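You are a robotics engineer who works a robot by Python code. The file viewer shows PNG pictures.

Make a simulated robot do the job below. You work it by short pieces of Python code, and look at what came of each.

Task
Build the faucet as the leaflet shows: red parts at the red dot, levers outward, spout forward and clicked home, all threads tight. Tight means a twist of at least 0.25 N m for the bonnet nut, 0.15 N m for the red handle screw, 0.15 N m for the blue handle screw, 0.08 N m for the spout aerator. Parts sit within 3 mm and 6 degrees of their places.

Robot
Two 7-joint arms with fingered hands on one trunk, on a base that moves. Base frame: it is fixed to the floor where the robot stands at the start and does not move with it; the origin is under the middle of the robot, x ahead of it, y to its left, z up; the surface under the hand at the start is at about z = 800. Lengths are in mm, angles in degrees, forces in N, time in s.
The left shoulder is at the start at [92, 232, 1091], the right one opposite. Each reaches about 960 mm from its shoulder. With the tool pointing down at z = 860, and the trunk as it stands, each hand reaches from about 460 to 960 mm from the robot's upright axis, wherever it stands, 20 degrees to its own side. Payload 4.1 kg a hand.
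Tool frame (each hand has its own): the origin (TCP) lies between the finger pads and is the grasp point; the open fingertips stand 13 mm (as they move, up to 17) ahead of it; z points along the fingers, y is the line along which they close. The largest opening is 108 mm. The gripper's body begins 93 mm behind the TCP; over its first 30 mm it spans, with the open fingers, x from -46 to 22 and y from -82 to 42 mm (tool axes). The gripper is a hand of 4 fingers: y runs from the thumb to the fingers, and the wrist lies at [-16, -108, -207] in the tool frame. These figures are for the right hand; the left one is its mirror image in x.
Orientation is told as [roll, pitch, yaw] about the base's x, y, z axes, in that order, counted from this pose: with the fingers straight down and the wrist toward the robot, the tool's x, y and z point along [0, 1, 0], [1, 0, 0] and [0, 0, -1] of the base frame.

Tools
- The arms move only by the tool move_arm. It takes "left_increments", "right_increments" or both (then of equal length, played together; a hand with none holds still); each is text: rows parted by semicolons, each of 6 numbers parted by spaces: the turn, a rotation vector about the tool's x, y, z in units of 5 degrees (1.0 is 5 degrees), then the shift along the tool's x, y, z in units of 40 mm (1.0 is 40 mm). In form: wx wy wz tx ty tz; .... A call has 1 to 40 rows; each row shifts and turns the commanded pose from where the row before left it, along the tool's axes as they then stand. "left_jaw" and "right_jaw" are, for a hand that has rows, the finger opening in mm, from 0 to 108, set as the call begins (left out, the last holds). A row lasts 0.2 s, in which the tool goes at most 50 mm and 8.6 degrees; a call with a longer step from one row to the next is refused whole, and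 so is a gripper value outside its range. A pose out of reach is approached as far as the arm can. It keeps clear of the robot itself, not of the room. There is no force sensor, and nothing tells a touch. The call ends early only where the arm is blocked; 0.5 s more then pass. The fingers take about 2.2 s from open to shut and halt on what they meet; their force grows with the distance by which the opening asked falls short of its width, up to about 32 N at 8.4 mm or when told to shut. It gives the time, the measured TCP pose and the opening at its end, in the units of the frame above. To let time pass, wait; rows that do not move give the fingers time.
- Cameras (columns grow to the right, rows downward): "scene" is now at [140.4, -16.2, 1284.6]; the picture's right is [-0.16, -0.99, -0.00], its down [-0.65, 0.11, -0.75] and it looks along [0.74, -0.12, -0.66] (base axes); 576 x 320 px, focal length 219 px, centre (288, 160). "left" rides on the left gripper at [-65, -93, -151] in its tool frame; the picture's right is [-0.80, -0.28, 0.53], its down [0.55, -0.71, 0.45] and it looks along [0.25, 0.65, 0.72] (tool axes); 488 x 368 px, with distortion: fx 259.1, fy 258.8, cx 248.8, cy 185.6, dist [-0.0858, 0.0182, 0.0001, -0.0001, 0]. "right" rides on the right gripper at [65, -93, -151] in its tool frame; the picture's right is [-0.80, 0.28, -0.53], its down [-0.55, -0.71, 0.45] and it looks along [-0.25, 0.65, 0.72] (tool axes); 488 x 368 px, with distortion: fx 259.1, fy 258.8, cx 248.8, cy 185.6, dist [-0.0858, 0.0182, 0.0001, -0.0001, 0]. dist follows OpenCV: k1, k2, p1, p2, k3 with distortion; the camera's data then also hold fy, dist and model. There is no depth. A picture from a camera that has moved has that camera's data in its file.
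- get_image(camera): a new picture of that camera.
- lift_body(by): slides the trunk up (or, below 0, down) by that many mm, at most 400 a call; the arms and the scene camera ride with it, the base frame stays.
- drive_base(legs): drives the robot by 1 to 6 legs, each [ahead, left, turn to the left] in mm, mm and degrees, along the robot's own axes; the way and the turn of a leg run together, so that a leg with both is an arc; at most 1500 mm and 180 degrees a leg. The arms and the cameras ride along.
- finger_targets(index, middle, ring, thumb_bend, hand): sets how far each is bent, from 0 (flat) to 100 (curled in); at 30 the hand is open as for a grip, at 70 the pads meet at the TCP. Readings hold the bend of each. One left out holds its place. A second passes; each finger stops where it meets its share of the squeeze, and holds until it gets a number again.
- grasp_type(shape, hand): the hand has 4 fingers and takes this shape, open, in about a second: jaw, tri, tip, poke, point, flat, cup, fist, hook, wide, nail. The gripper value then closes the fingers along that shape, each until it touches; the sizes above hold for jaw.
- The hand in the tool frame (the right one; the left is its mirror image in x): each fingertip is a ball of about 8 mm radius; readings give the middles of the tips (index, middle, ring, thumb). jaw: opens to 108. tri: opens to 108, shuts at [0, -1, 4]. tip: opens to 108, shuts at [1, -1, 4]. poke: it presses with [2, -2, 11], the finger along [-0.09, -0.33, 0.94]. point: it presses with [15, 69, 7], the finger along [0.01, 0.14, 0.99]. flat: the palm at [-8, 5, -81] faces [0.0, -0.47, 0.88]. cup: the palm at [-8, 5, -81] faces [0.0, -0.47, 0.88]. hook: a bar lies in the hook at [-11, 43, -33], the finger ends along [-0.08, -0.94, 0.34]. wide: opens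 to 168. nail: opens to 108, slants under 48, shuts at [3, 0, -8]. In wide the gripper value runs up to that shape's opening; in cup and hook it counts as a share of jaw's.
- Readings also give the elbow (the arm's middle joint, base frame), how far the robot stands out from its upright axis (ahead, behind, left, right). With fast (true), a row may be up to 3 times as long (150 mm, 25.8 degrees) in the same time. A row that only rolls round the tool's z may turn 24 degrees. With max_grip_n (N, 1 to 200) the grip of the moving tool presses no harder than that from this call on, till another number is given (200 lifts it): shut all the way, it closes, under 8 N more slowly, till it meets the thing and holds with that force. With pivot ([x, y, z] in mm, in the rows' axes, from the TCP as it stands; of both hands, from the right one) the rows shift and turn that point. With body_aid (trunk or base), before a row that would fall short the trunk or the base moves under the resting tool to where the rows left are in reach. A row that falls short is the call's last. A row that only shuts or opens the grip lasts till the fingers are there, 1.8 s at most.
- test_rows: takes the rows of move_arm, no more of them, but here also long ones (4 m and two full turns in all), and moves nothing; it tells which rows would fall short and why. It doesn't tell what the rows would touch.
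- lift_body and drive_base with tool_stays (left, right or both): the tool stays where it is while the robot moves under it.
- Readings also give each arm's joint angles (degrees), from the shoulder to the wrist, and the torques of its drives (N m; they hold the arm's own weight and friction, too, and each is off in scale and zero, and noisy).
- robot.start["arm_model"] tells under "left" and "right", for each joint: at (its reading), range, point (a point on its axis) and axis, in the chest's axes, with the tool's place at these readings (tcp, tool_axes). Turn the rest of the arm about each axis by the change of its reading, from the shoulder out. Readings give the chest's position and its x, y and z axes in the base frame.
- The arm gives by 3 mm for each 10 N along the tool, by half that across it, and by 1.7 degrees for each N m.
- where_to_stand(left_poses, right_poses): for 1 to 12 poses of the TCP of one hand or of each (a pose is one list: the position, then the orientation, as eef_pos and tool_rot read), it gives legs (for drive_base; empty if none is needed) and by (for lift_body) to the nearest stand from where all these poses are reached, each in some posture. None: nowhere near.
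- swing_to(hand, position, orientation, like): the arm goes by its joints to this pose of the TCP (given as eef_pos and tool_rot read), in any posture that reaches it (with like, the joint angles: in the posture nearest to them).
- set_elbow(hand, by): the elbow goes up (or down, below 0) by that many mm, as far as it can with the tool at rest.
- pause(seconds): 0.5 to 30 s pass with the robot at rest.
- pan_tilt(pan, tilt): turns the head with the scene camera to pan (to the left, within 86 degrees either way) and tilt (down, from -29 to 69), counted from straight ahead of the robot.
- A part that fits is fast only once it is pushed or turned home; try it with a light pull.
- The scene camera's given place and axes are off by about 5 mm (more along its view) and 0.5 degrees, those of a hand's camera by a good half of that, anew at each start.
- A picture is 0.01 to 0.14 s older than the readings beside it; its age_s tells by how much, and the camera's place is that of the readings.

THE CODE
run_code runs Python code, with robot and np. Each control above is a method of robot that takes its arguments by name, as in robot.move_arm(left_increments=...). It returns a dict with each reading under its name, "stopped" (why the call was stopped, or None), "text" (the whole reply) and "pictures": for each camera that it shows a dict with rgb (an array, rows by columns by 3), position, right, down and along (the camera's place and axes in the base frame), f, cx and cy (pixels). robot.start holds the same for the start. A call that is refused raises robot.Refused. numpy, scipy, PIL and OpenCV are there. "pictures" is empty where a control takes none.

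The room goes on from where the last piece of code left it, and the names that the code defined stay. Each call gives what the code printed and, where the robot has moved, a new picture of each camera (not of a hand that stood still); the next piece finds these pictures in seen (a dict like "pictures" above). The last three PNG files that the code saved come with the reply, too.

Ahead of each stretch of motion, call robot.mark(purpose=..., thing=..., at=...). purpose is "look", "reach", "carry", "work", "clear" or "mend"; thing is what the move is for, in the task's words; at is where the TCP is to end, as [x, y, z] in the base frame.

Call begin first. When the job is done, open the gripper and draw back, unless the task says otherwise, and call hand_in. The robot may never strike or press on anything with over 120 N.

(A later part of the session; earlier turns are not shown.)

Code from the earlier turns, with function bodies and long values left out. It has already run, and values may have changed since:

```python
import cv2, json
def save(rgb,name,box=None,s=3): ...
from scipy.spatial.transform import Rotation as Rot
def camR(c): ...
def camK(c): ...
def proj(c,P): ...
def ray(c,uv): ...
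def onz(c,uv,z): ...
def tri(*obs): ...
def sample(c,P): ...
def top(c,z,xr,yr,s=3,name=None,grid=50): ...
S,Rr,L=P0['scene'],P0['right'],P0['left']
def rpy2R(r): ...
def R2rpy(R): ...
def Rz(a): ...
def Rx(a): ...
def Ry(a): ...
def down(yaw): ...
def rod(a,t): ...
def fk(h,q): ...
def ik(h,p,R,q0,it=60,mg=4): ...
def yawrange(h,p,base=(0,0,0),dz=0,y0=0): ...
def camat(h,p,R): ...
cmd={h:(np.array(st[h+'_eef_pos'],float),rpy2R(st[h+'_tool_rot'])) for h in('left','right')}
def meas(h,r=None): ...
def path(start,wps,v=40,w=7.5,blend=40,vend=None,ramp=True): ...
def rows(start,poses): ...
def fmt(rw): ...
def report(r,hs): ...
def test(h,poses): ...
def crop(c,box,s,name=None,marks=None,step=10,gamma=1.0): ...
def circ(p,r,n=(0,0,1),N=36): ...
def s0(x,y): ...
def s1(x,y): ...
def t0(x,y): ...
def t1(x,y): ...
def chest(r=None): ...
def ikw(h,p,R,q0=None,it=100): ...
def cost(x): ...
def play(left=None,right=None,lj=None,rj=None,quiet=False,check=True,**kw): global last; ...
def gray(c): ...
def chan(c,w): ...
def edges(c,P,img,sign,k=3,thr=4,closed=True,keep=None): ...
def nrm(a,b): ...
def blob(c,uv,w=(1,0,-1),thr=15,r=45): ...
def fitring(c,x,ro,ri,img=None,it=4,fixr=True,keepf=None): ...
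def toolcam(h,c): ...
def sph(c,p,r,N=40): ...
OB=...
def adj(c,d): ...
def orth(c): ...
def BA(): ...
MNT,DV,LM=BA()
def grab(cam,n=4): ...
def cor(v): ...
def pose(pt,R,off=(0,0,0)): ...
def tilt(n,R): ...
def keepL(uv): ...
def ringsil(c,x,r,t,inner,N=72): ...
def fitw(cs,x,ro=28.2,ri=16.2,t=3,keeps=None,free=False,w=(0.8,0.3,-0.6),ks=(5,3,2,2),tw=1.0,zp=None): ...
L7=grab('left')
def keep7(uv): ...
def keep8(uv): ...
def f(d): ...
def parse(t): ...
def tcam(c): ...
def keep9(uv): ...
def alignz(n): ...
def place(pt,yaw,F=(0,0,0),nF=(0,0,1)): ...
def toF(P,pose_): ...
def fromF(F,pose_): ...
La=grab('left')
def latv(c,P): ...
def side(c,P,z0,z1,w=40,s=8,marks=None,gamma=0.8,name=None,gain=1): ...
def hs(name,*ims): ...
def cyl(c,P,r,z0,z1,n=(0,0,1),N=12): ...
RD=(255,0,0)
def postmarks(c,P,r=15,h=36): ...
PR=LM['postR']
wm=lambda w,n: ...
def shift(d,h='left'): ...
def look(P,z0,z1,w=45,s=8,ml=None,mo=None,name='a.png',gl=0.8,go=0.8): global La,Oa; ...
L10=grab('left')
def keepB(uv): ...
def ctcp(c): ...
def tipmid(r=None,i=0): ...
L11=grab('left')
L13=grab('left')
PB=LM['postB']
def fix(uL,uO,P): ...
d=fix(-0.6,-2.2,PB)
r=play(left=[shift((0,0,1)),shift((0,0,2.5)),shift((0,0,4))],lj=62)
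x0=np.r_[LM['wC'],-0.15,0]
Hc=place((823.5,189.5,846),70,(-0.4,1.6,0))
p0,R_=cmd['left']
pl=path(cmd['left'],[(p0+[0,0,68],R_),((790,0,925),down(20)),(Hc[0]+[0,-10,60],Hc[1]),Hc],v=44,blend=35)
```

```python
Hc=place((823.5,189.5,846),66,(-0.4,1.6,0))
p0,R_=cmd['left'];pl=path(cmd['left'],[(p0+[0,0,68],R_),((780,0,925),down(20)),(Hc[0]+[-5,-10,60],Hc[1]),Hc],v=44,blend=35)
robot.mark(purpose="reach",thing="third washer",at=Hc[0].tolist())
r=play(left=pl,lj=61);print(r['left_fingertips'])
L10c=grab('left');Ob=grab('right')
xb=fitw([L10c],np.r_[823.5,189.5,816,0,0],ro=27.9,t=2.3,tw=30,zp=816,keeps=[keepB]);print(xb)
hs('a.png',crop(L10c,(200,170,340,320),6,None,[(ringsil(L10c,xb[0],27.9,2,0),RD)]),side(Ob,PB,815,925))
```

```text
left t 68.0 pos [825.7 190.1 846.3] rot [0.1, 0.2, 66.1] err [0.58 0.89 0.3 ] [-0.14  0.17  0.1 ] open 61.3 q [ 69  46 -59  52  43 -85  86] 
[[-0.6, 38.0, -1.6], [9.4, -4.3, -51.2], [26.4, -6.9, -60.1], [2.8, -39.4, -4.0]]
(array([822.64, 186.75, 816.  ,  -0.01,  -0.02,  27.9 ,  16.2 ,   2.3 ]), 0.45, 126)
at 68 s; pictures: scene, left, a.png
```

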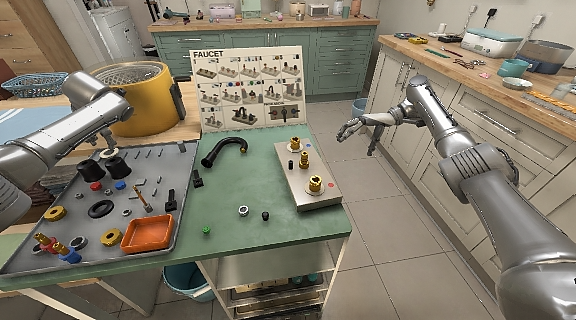

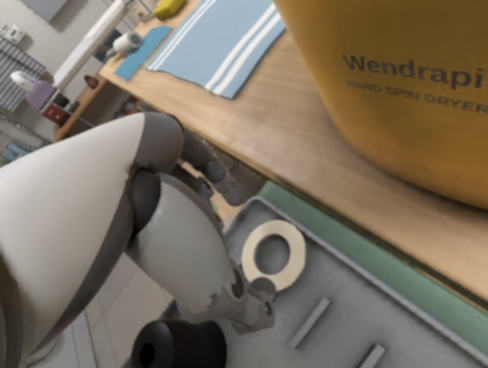

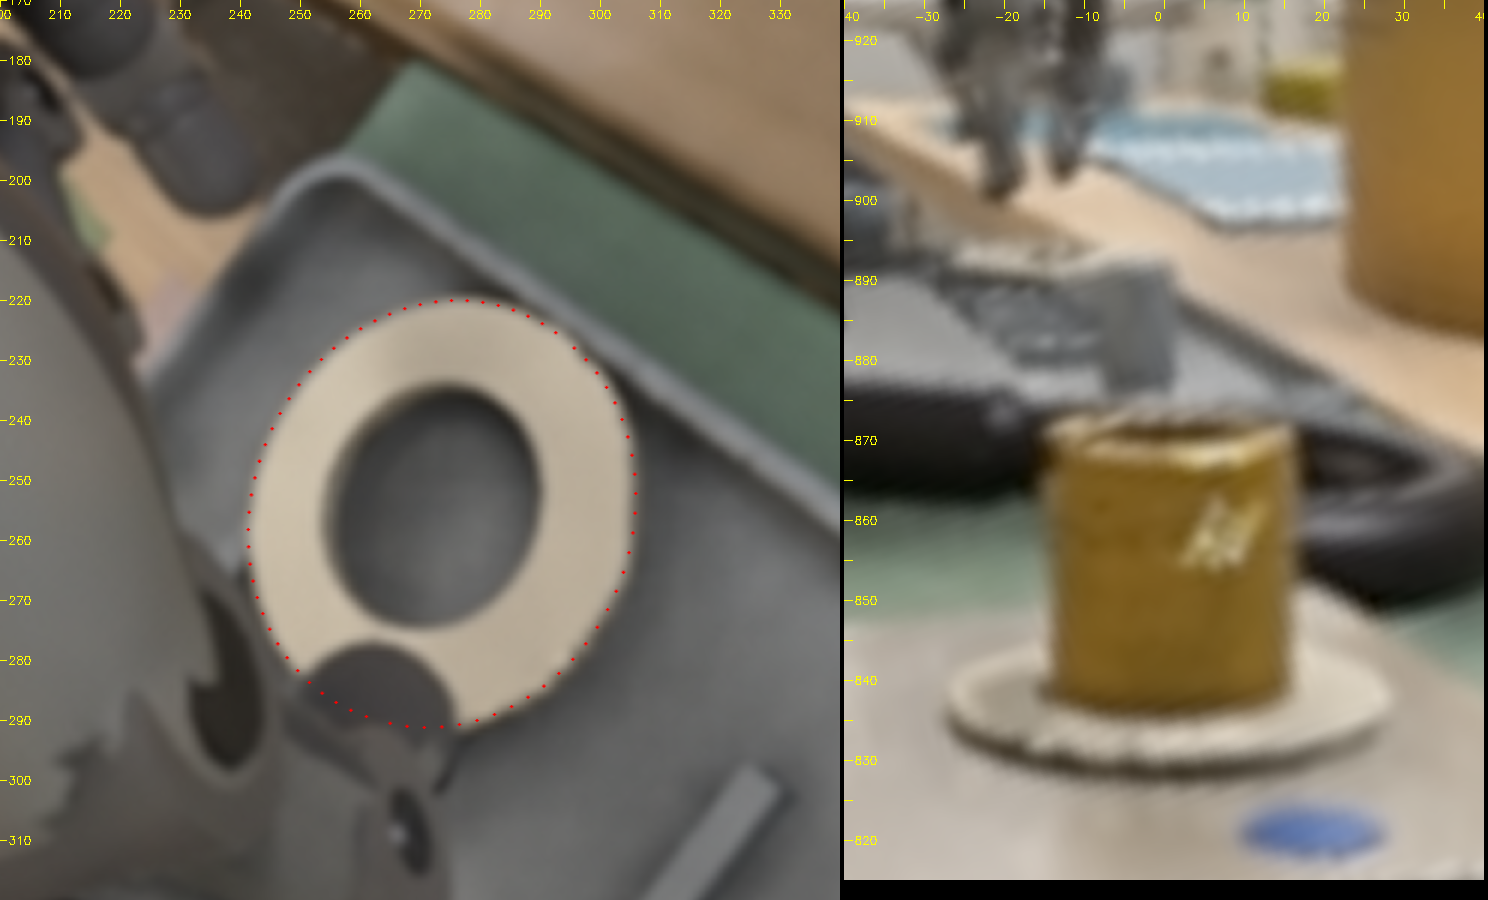

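```python
print(ctcp(L10c)[0],meas('left')[0])
d=xb[0][:3]-fromF(tipmid(),ctcp(L10c));print(d)
G=cmd['left'][0]+d;G[2]=812.5;Rg=cmd['left'][1]
robot.mark(purpose="reach",thing="third washer",at=G.tolist())
r=play(left=path(cmd['left'],[(G+[0,0,12],Rg),(G,Rg)],v=9,blend=6));print(r['left_fingertips'],r['left_joint torques'])
L11=grab('left');print(ctcp(L11)[0])
crop(L11,(200,170,340,320),6,'b.png');
```

```text
[825.02 189.36 845.99] [825.7 190.1 846.3]
[ -1.1   -2.42 -32.79]
left t 69.7 pos [824.1 189.  813.2] rot [0.1, 0.1, 66.1] err [0.07 2.21 0.7 ] [-0.05  0.13  0.1 ] open 61.4 q [ 68  46 -62  52  44 -83  88] 
[[-0.6, 38.0, -1.6], [9.4, -4.3, -51.2], [26.4, -6.9, -60.1], [2.8, -39.4, -4.0]] [32.3, 7.97, 7.05, 0.72, -1.4, 0.12, 0.01]
[824.3  188.17 813.05]
at 70 s; pictures: scene, left, b.png
```

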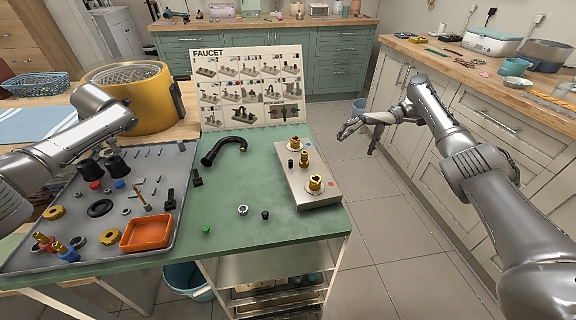

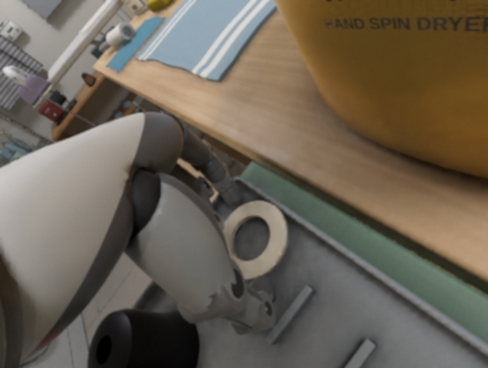

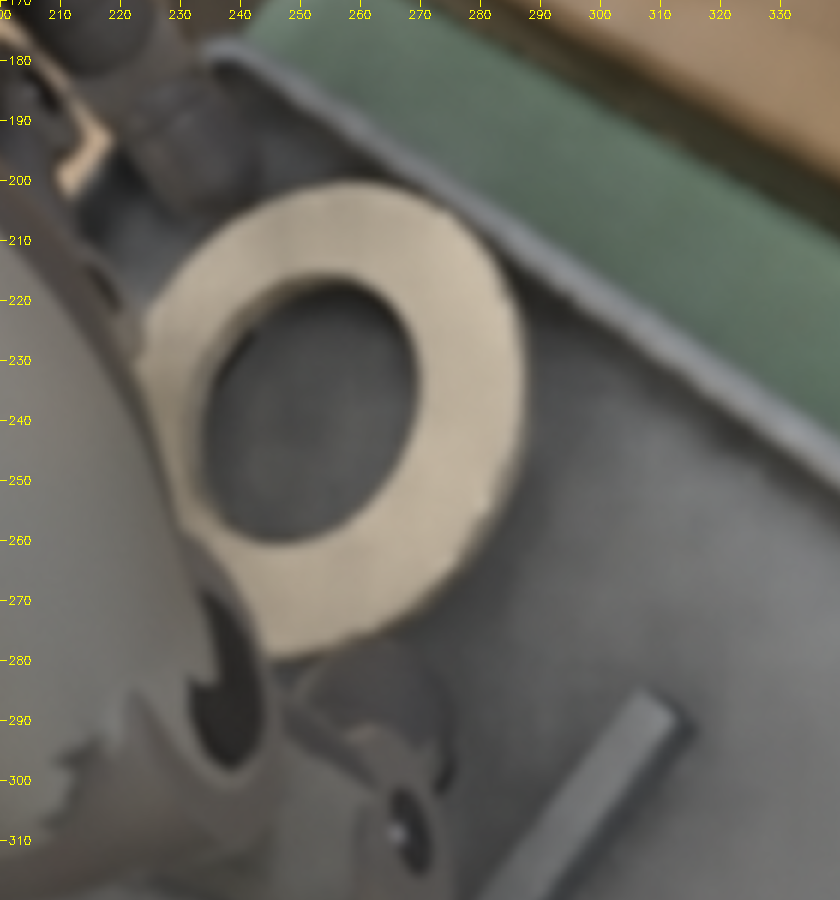

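```python
r=play(left=[shift((0,0,z)) for z in(0,0,0.5,1,1.5,1.5,1.5)],lj=42,max_grip_n=6);print(r['left_fingertips'],r['left_joint torques'])
L12=grab('left')
if r['left_opening']>44:
    robot.mark(purpose="carry",thing="third washer",at=[822,187,840])
    r=play(left=path(cmd['left'],[shift((-2,0,22))],v=7));print(r['left_fingertips'],r['left_joint torques'])
L13=grab('left')
hs('a.png',crop(L12,(205,180,305,300),7),crop(L13,(205,180,305,300),7))
```

```text
left t 71.6 pos [824.  187.7 815.1] rot [0.0, 0.2, 66.1] err [-0.03  0.91  1.1 ] [-0.18  0.08  0.1 ] open 52.0 q [ 68  46 -62  53  44 -83  88] 
[[-0.9, 32.0, -5.8], [8.7, -4.7, -61.8], [26.9, -5.3, -70.4], [1.9, -34.9, -6.2]] [35.47, 8.25, 7.46, 1.79, -1.89, 0.32, 0.02]
left t 73.3 pos [821.2 188.2 838.1] rot [0.0, 0.2, 66.1] err [-0.83  1.41  2.1 ] [-0.18  0.08  0.1 ] open 51.7 q [ 69  48 -61  55  44 -85  88] 
[[-0.9, 32.0, -5.8], [9.2, -1.8, -63.9], [26.9, -5.3, -70.4], [2.1, -33.7, -7.2]] [34.34, 8.65, 7.26, 0.64, -1.81, 0.1, -0.07]
at 73 s; pictures: scene, left, a.png
```

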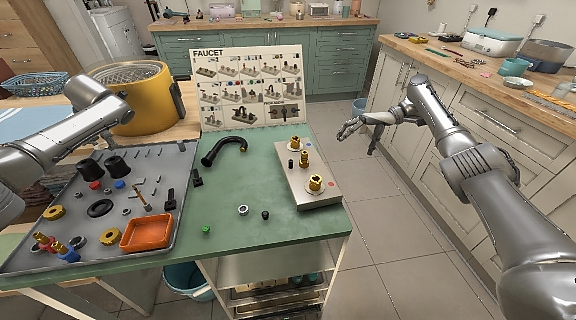

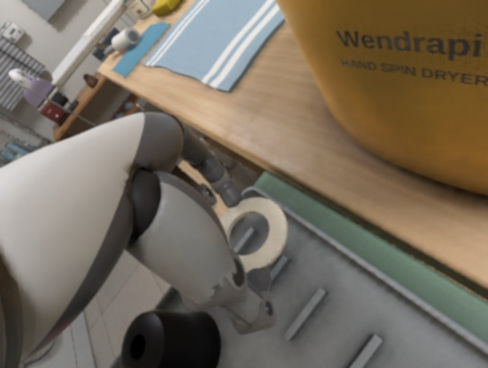

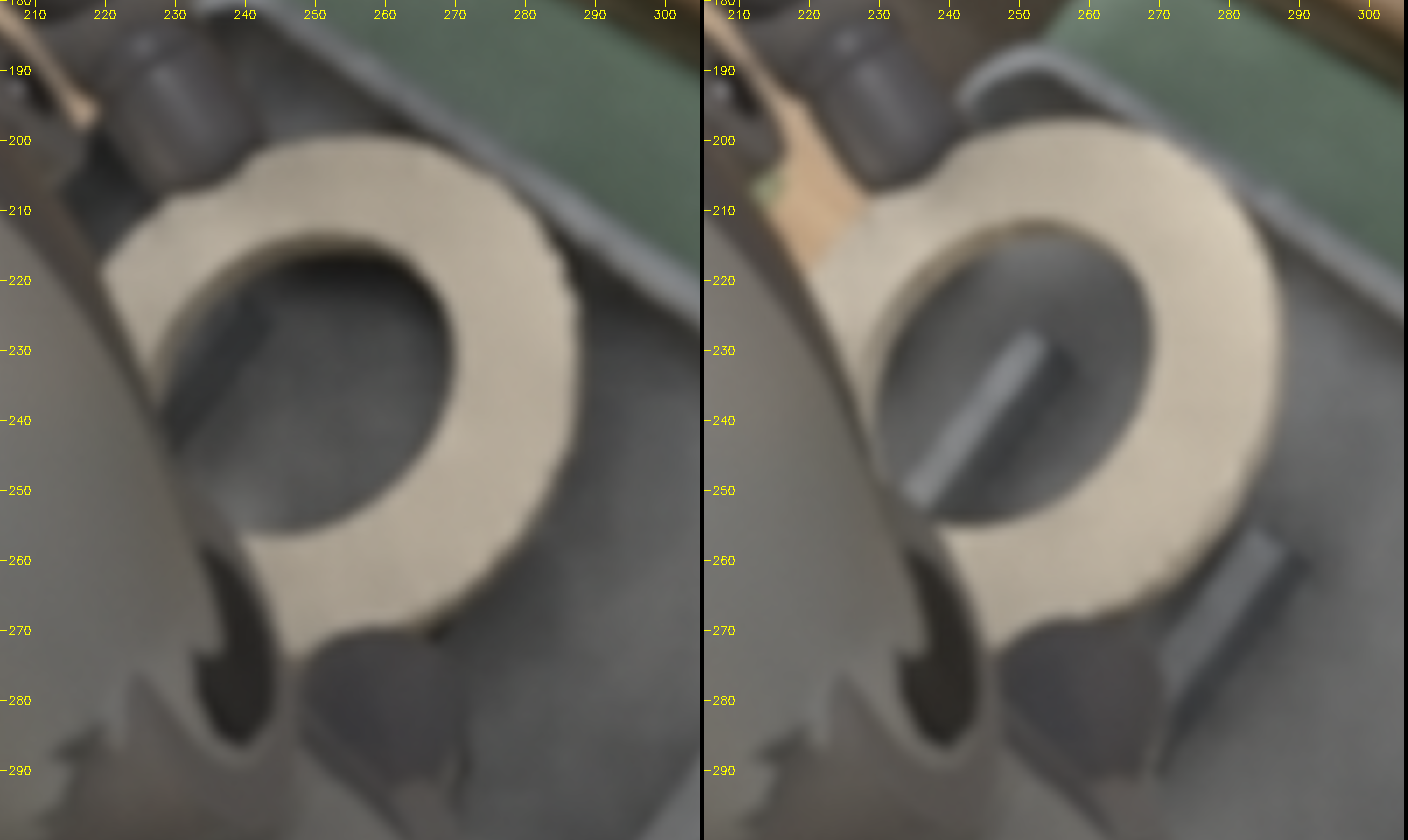

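```python
T=tcam(L13)
h=fitw([T],np.r_[onz(T,(249,233),7),0,0],ro=27.9,ri=16.1,t=2.3,keeps=[keep9],tw=5,zp=7,w=(1,0.2,-1.0));print(h)
HF=h[0][:3];HN=nrm(*h[0][3:5]);PC=LM['postC']
H=place((PC[0]-2.5,PC[1]-0.5,868),-35,HF,HN)
robot.mark(purpose="carry",thing="third washer",at=H[0].tolist())
p0,Rg=cmd['left']
r=play(left=path(cmd['left'],[(p0+[-8,-5,85],Rg),((750,-30,925),down(20)),(H[0]+[0,10,62],H[1]),(H[0]+[0,0,26],H[1])],v=42,blend=35));print(r['left_fingertips'])
look(PC,825,945,ml=lambda c:postmarks(c,PC,9.5,34))
```

```text
(array([ 0.82, -2.18,  7.  ,  0.05, -0.1 , 27.9 , 16.1 ,  2.3 ]), 0.36, 90)
left t 78.7 pos [ 630.1 -446.   889.7] rot [-5.8, -2.4, -34.7] err [0.02 1.6  2.91] [-0.18  0.38  0.16] open 51.4 q [ 74  24 -63 103  49 -74  59] 
[[-0.3, 32.0, -7.4], [9.2, -1.8, -63.9], [26.9, -5.3, -70.4], [2.1, -33.7, -7.2]]
lat L [-0.16 -0.99] lat O [1.   0.04]
at 79 s; pictures: scene, left, a.png
```

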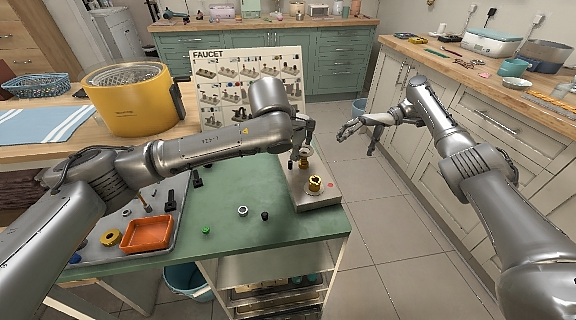

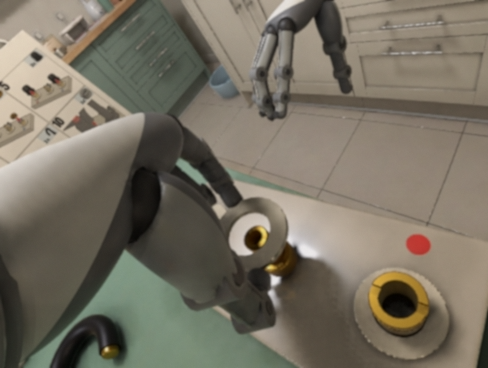

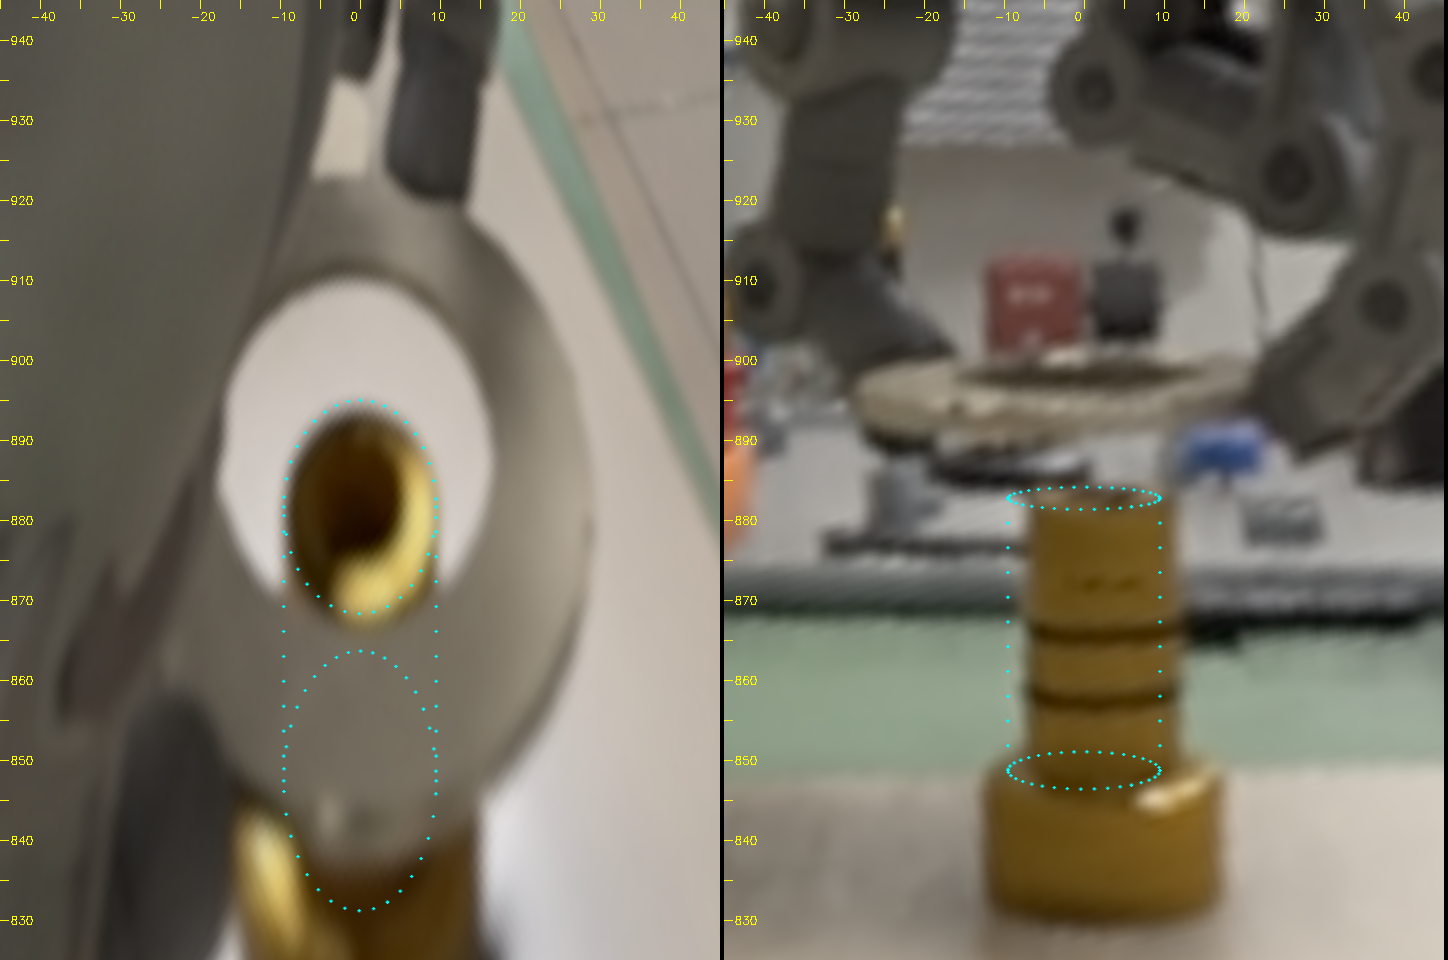

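```python
d=fix(-0.5,-2.8,PC);print(d)
r=play(left=path(cmd['left'],[shift(d+[0,0,-8]),shift(d+[0,0,-40])],v=8,blend=4));print(r['left_fingertips'])
look(PC,815,925)
```

```text
[ 2.84 -0.98  0.  ]
left t 80.6 pos [ 635.2 -447.6  848.3] rot [-5.7, -2.7, -34.8] err [2.28 0.98 1.51] [-0.27  0.07  0.06] open 51.4 q [ 72  23 -66 102  45 -70  59] 
[[-0.3, 32.0, -7.4], [9.2, -1.8, -63.9], [26.9, -5.3, -70.4], [2.1, -33.7, -7.2]]
lat L [-0.16 -0.99] lat O [1.   0.04]
at 81 s; pictures: scene, left, a.png
```

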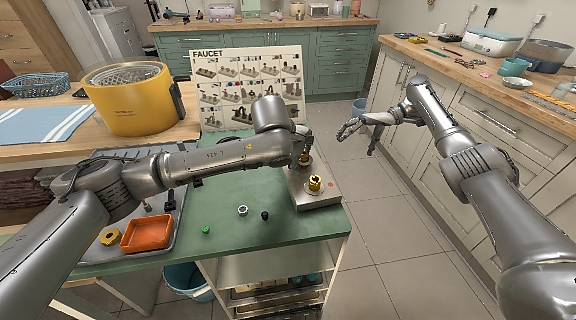

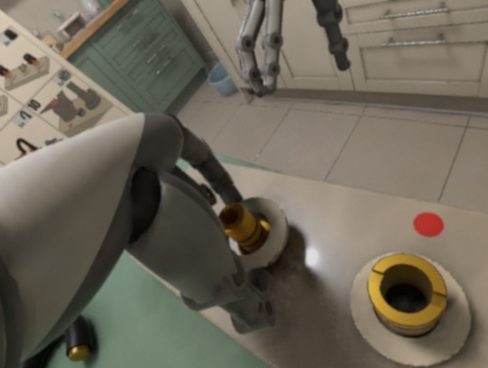

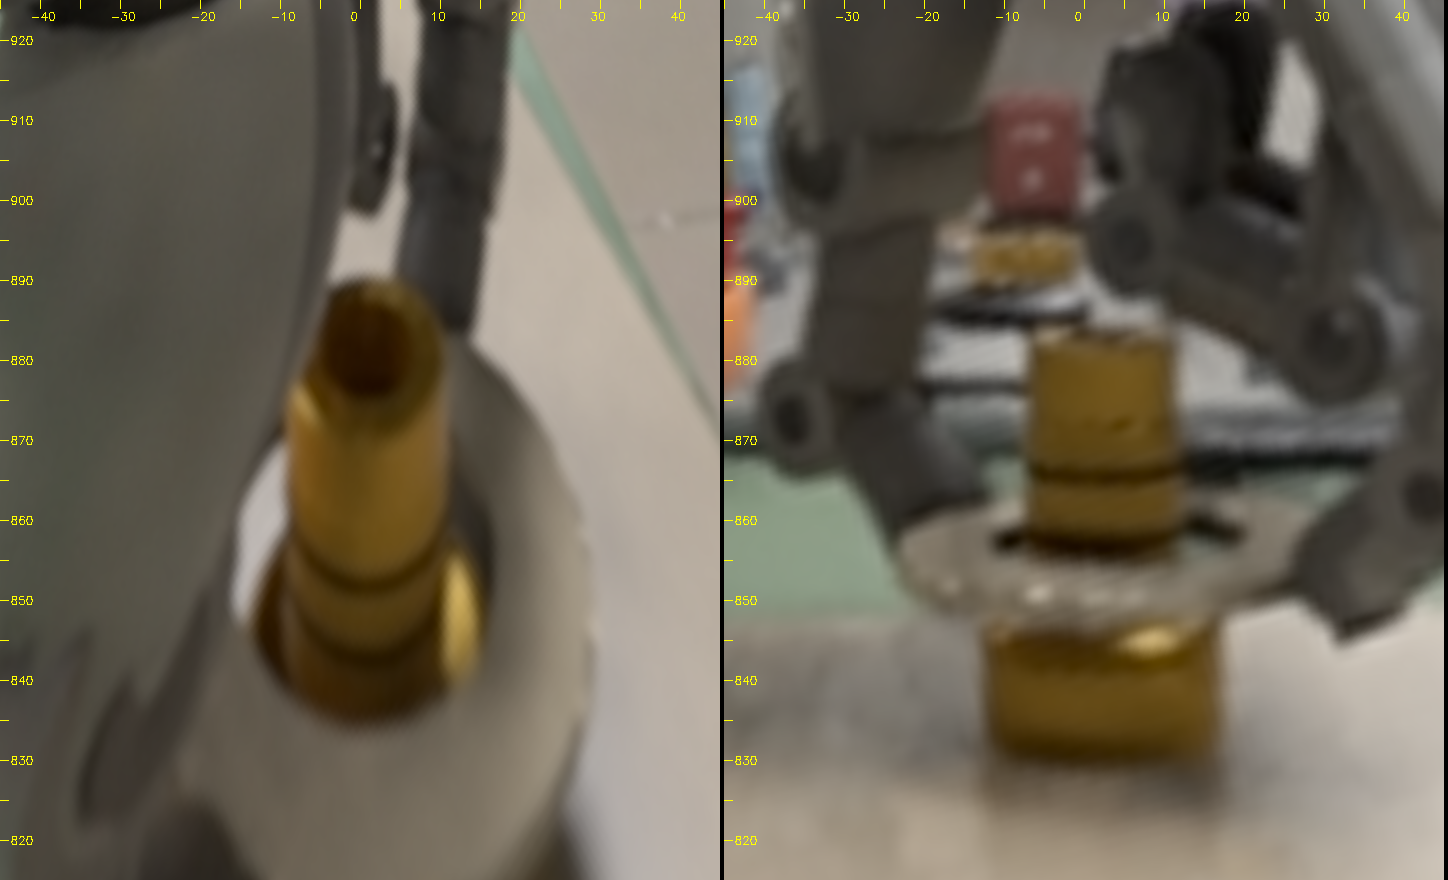

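```python
def about(pose_,P,Rw,d=(0,0,0)):
    p,R=pose_;return (np.array(P)+Rw@(p-P)+np.array(d,float),Rw@R)
def axr(ax,a): ax=np.array(ax,float);return Rot.from_rotvec(ax/np.linalg.norm(ax)*np.radians(a)).as_matrix()
d=fix(-0.6,2.1,PC)*0.8;print(d)
W=fromF(HF,cmd['left']);ay=cmd['left'][1][:,1]
t1_=about(cmd['left'],W,axr(ay,-5),d+[0,0,-3]);print(R2rpy(t1_[1]),t1_[1][:,2],cmd['left'][1][:,2])
r=play(left=path(cmd['left'],[t1_,(t1_[0]+[0,0,-7],t1_[1])],v=4,w=2.5,blend=2));print(r['left_fingertips'])
look(PC,815,925)
```

```text
[-1.67 -0.22  0.  ]
[-10.44  -2.61 -34.88] [-0.07 -0.17 -0.98] [-0.02 -0.1  -0.99]
left t 82.1 pos [ 632.3 -449.6  838.7] rot [-10.3, -2.7, -34.4] err [ 1.41 -0.28  2.01] [ 0.06 -0.15  0.48] open 51.4 q [ 69  24 -64 102  46 -67  59] 
[[-0.3, 32.0, -7.4], [9.2, -1.8, -63.9], [26.9, -5.3, -70.4], [2.1, -33.7, -7.2]]
lat L [-0.25 -0.97] lat O [1.   0.04]
at 82 s; pictures: scene, left, a.png
```

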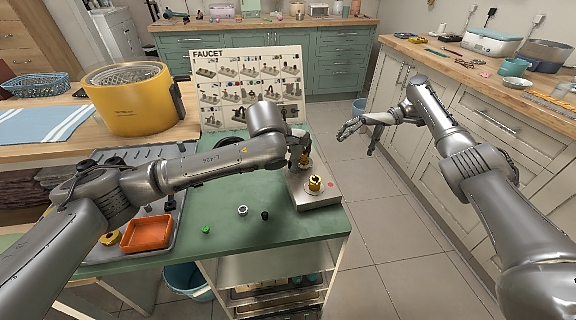

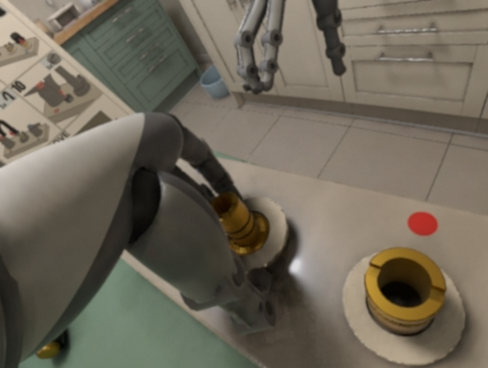

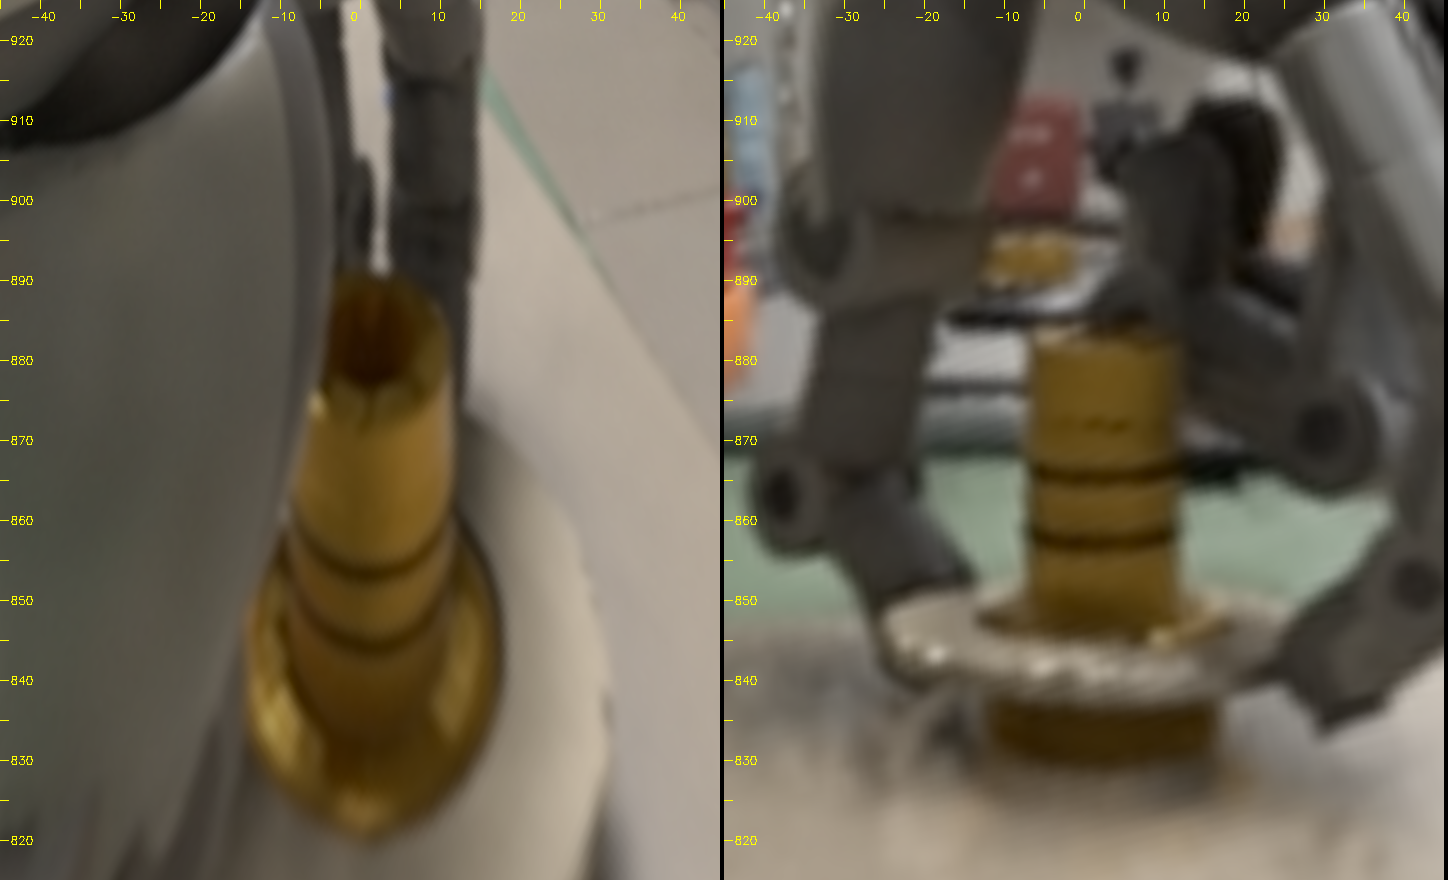

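```python
robot.mark(purpose="clear",thing="third washer",at=[632,-449,900])
r=play(left=[shift((0,0,1.5)),shift((0,0,3.5)),shift((0,0,5)),shift((0,0,6))],lj=62)
Hc=place((466,130,925),-95)
robot.mark(purpose="reach",thing="red cartridge",at=Hc[0].tolist())
p0,R_=cmd['left'];pl=path(cmd['left'],[(p0+[0,0,85],R_),((520,-20,950),down(-80)),Hc],v=44,blend=40)
r=play(left=pl)
r=robot.grasp_type(shape='tri',hand='left');last=r;print(r['left_fingertips'],r['left_opening'])
C1=grab('left');Ob=grab('right')
crop(C1,(250,170,450,368),7,'a.png');crop(Ob,(50,50,280,160),6,'b.png');
```

```text
left t 83.4 pos [ 632.6 -447.2  844.5] rot [-10.3, -2.7, -34.4] err [1.71 2.12 1.81] [ 0.06 -0.15  0.48] open 60.6 q [ 70  24 -64 102  47 -68  59] 
left t 87.6 pos [465.6 131.  925.7] rot [-0.2, -0.5, -94.6] err [-0.4  1.   0.7] [-0.48  0.24  0.4 ] open 62.4 q [ 34  98 -24 109 136 -82 -70] 
[[-9.1, 59.8, 3.4], [10.0, 57.9, 4.2], [27.5, -8.3, -60.2], [7.3, -60.6, 1.9]] 103.3
at 88 s; pictures: scene, left, a.png, b.png
```

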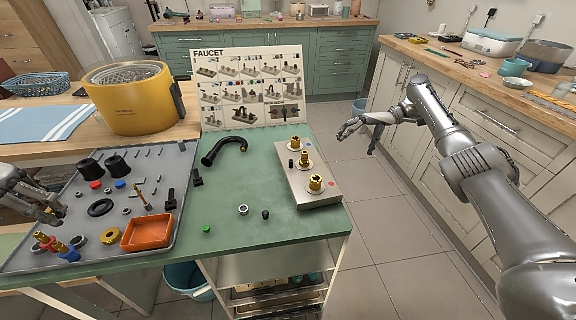

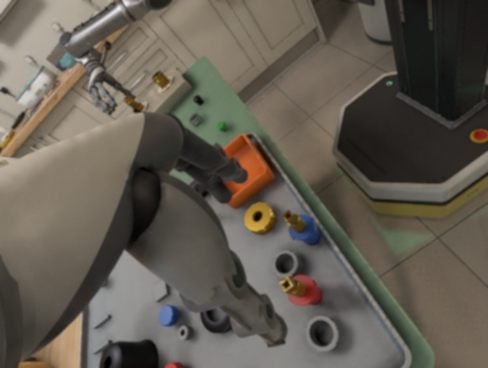

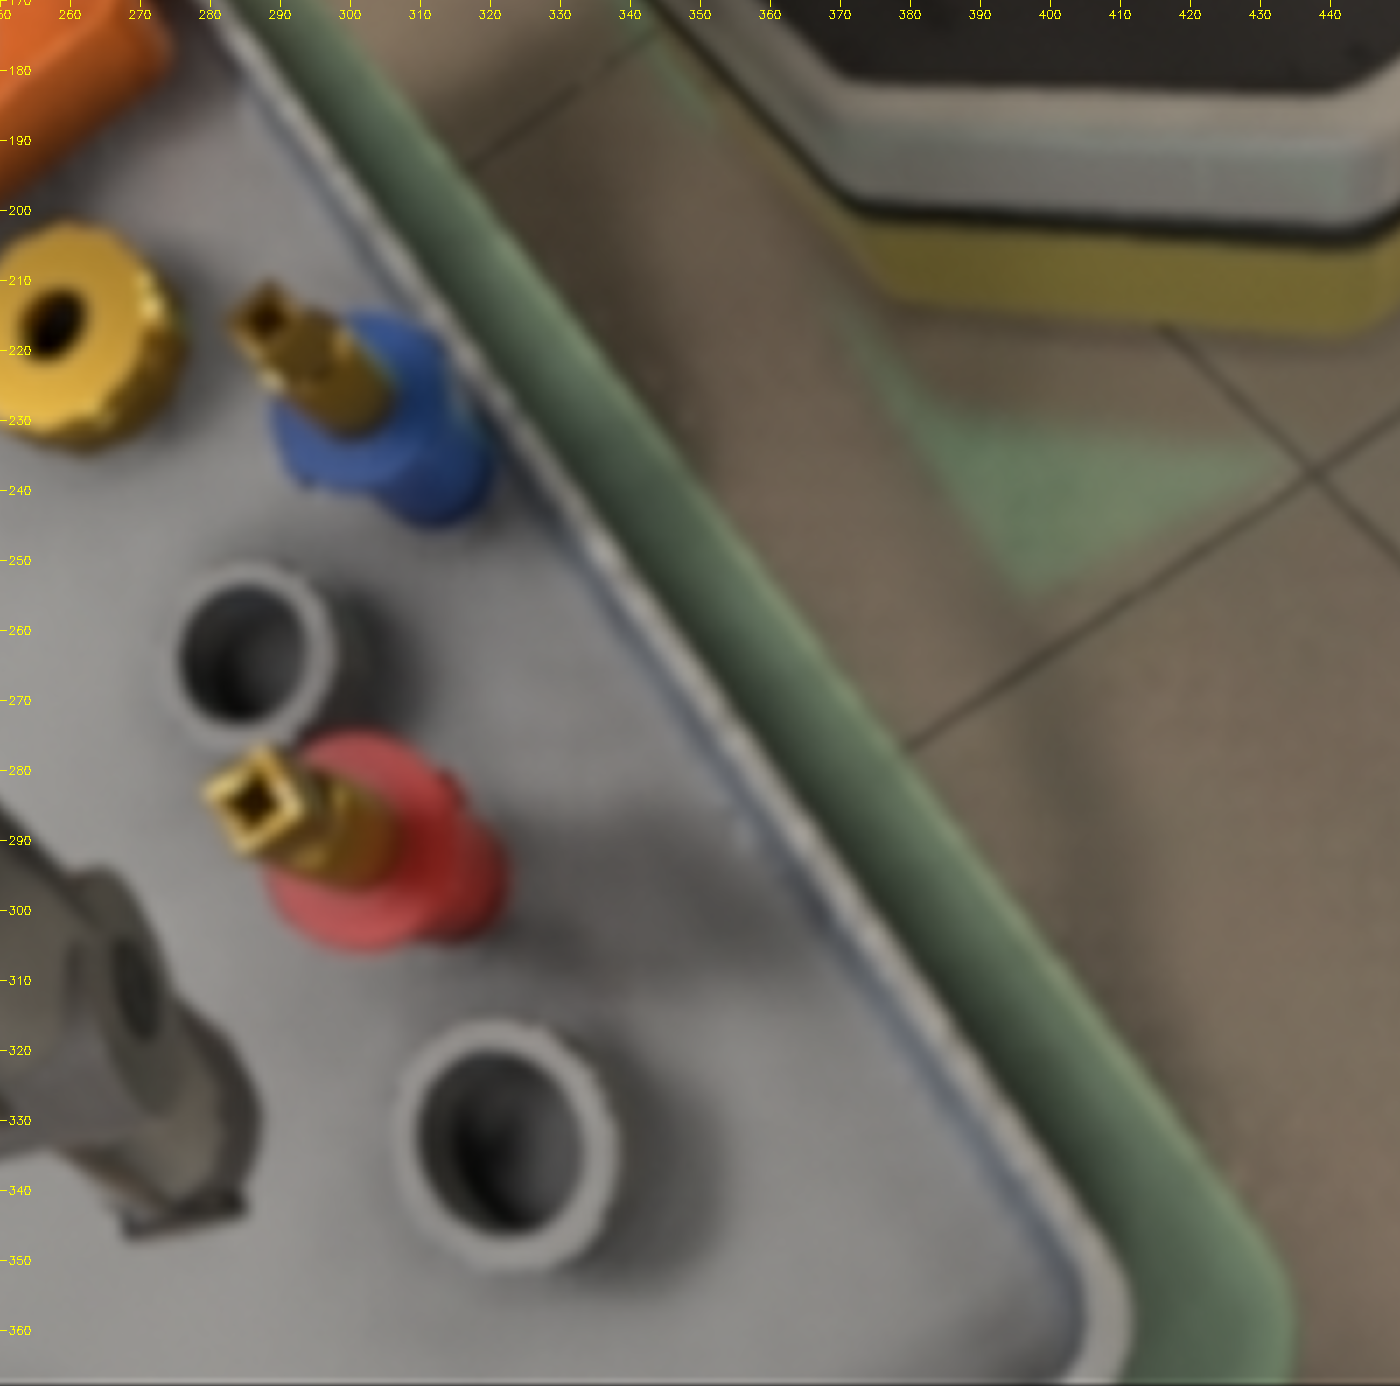

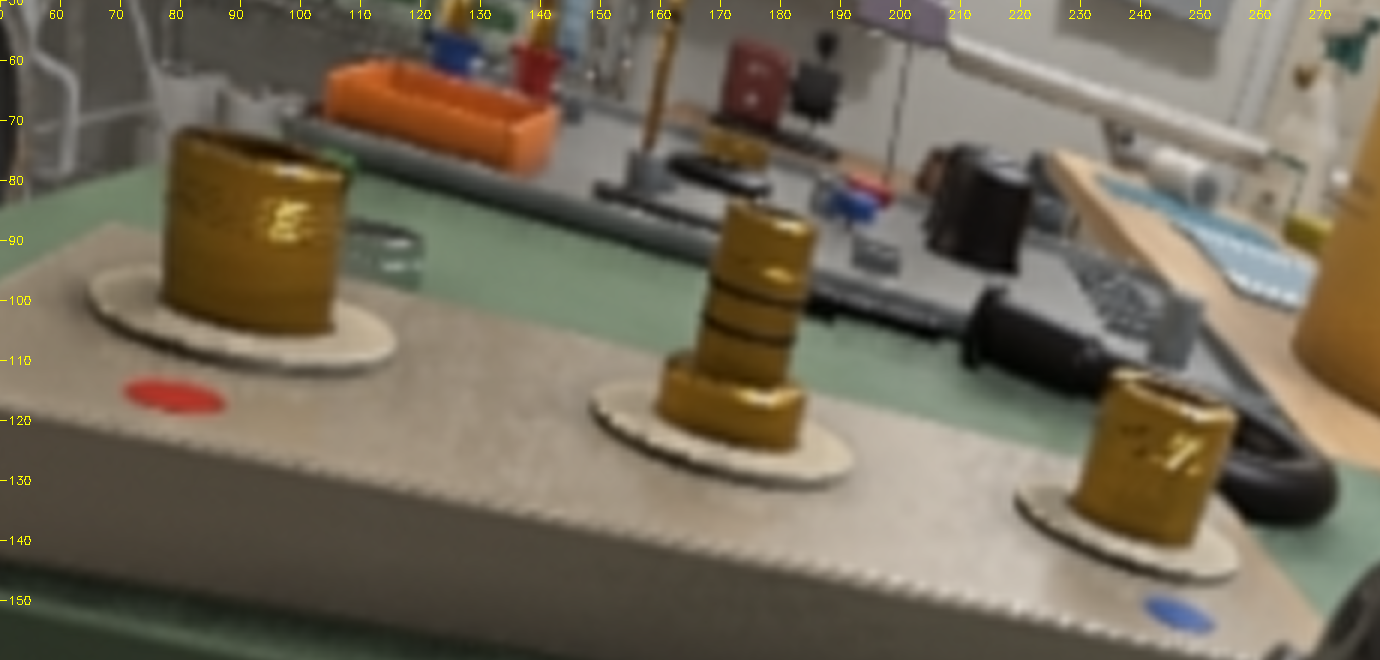

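```python
print(tri((C1,(286.3,284.5)),(cor('S1'),OB['S1']['cartR']),(cor('S'),OB['S']['cartR'])),tri((C1,(287.9,215.4)),(cor('S1'),OB['S1']['cartB']),(cor('S'),OB['S']['cartB'])))
def topg(c,z,P,w=25,s=12,gamma=0.7,marks=None):
    d=dict(c);d['rgb']=255*(np.asarray(c['rgb'],np.float32)/255)**gamma
    im=top(d,z,(P[0]-w,P[0]+w),(P[1]-w,P[1]+w),s,grid=10)
    for Q,col in marks or []:
        for q in np.atleast_2d(Q):
            v=q-c['position'];h=c['position']+v*(z-c['position'][2])/v[2]
            cv2.circle(im,(int((P[1]+w-h[1])*s*16),int((P[0]+w-h[0])*s*16)),16,col,-1,cv2.LINE_AA,4)
    return im
hs('a.png',topg(C1,872,(470,153)),topg(C1,840,(470,153)),side(C1,np.array([470.5,152.8,0]),780,890,25,7))
hs('b.png',topg(C1,872,(441,102)),topg(C1,840,(441,102)),side(C1,np.array([441,102.3,0]),780,890,25,7))
hs('c.png',topg(La,869,PR),topg(cor('R2'),869,PR),topg(cor('R2'),870,PB))
```

```text
(array([471.27, 153.2 , 872.4 ]), [0.62, 0.44, 0.13]) (array([440.2 , 101.09, 873.15]), [0.71, 0.33, 0.36])
at 88 s; pictures: a.png, b.png, c.png
```

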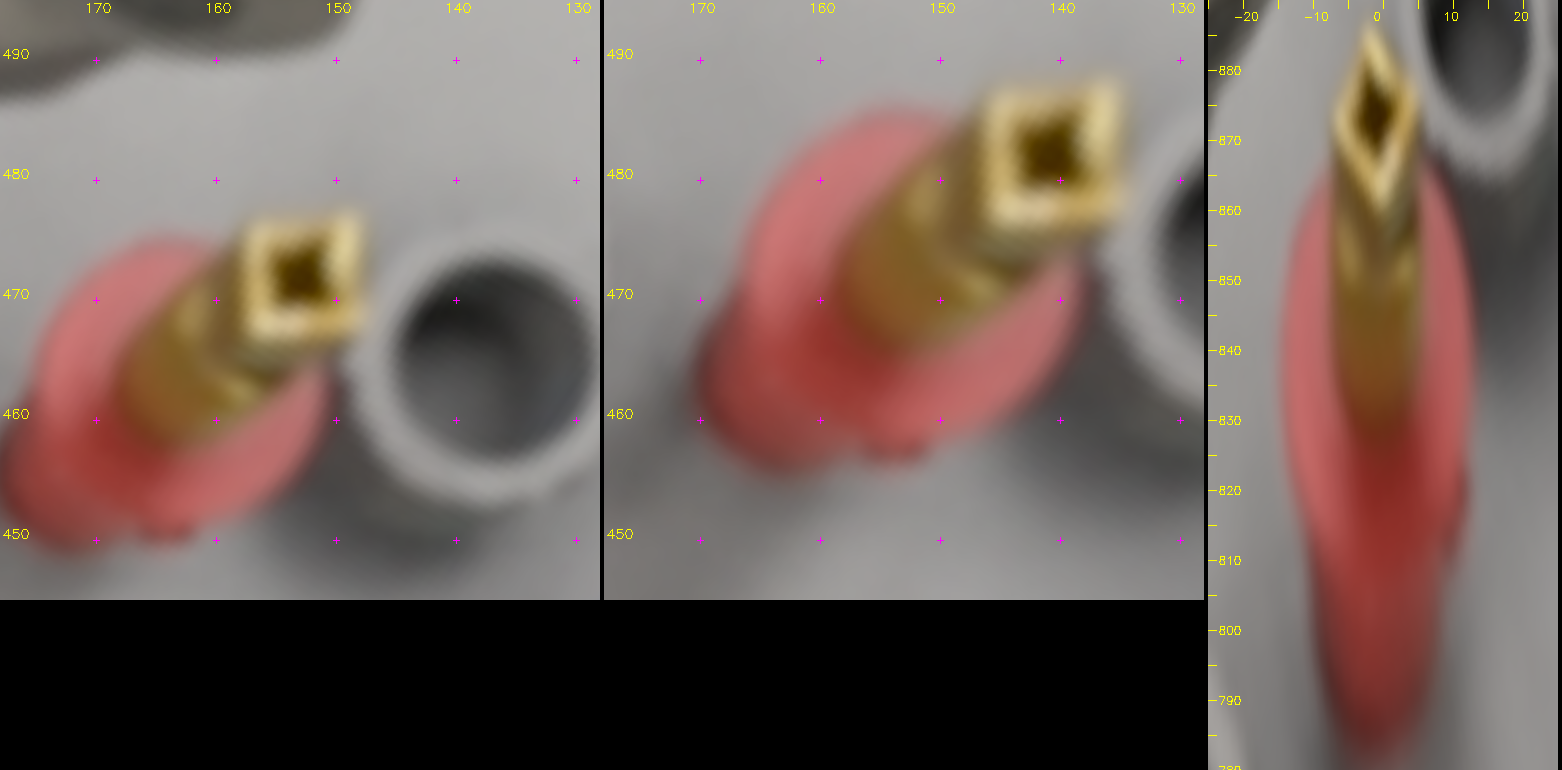

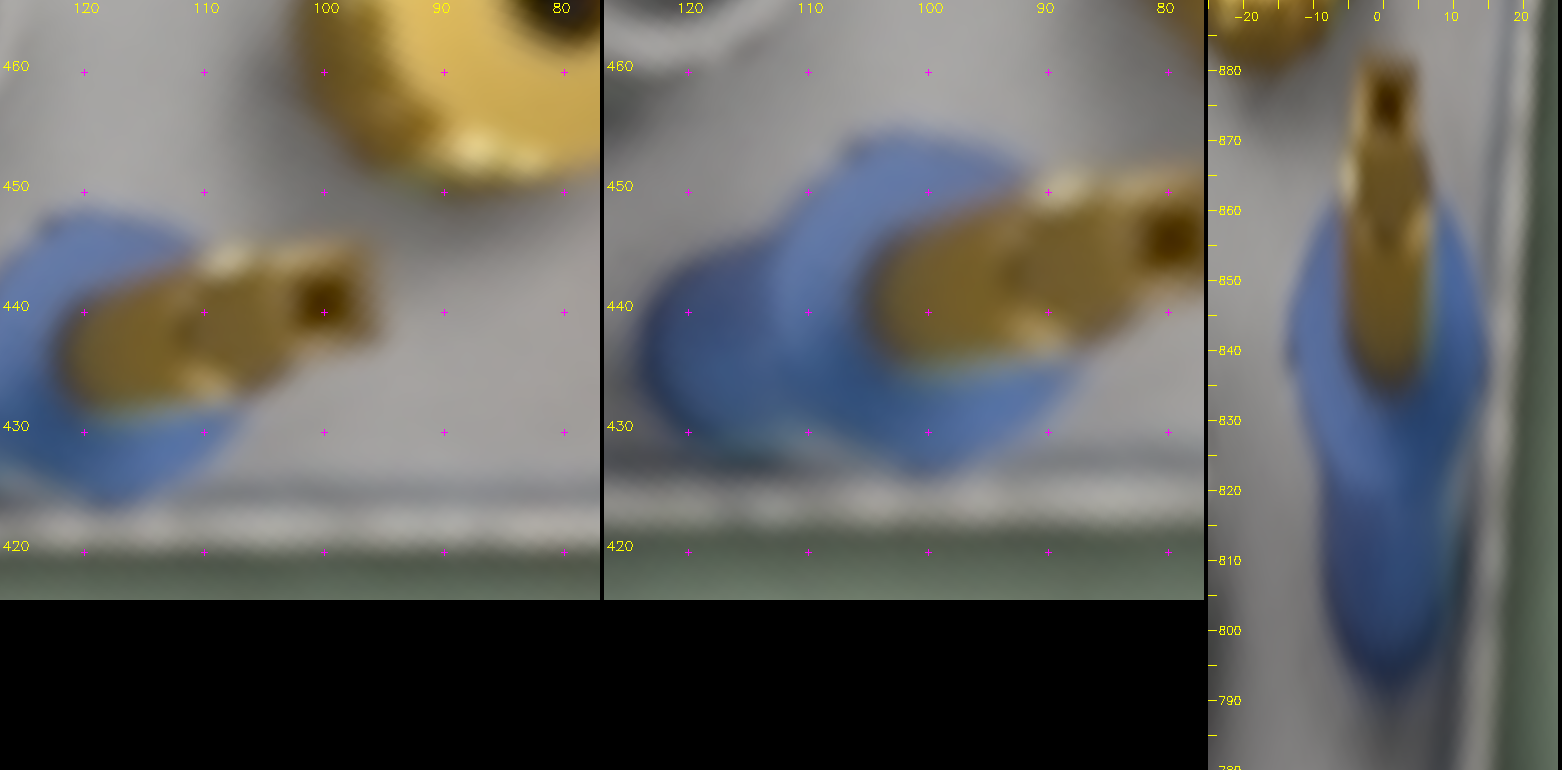

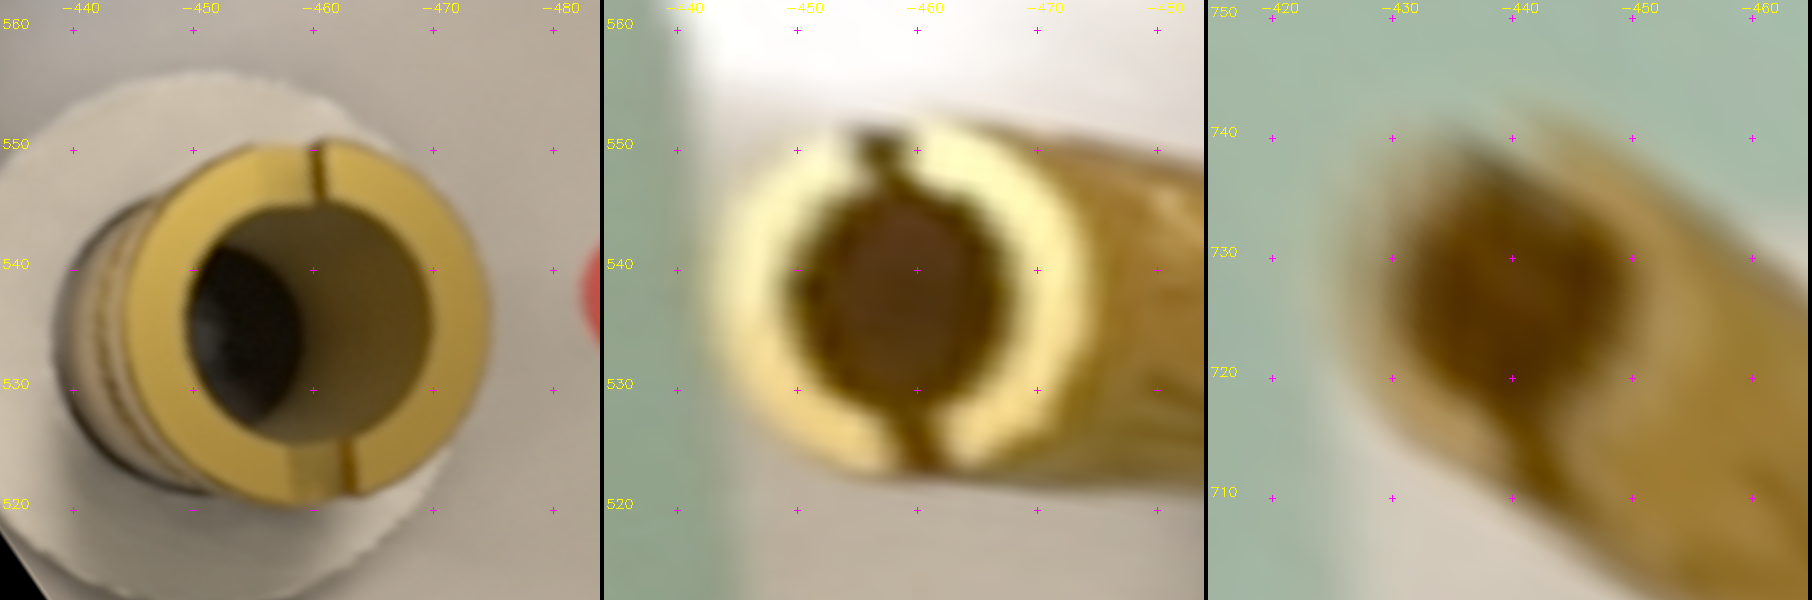

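```python
CR=np.array([471.7,152.7,872.4])
Hc=place((CR[0],CR[1],886),-50,(0.8,0.3,0))
robot.mark(purpose="reach",thing="red cartridge",at=Hc[0].tolist())
r=play(left=path(cmd['left'],[Hc],v=30),lj=42);print(r['left_fingertips'])
C2=grab('left');print(ctcp(C2)[0])
hs('a.png',crop(C2,(215,180,335,320),6,gamma=0.8),topg(C2,872,(470,153),s=10),topg(C2,840,(470,153),s=10))
```

```text
left t 91.5 pos [469.4 153.9 887.7] rot [-0.3, 0.0, -50.0] err [-1.56  0.78  1.7 ] [-0.19  0.23 -0.  ] open 42.8 q [ 21 115 -30 121 132 -40 -41] 
[[-9.1, 27.6, 3.3], [9.1, 29.8, 4.0], [27.5, -8.3, -60.2], [2.1, -28.2, 3.6]]
[468.91 153.69 886.77]
at 92 s; pictures: scene, left, a.png
```

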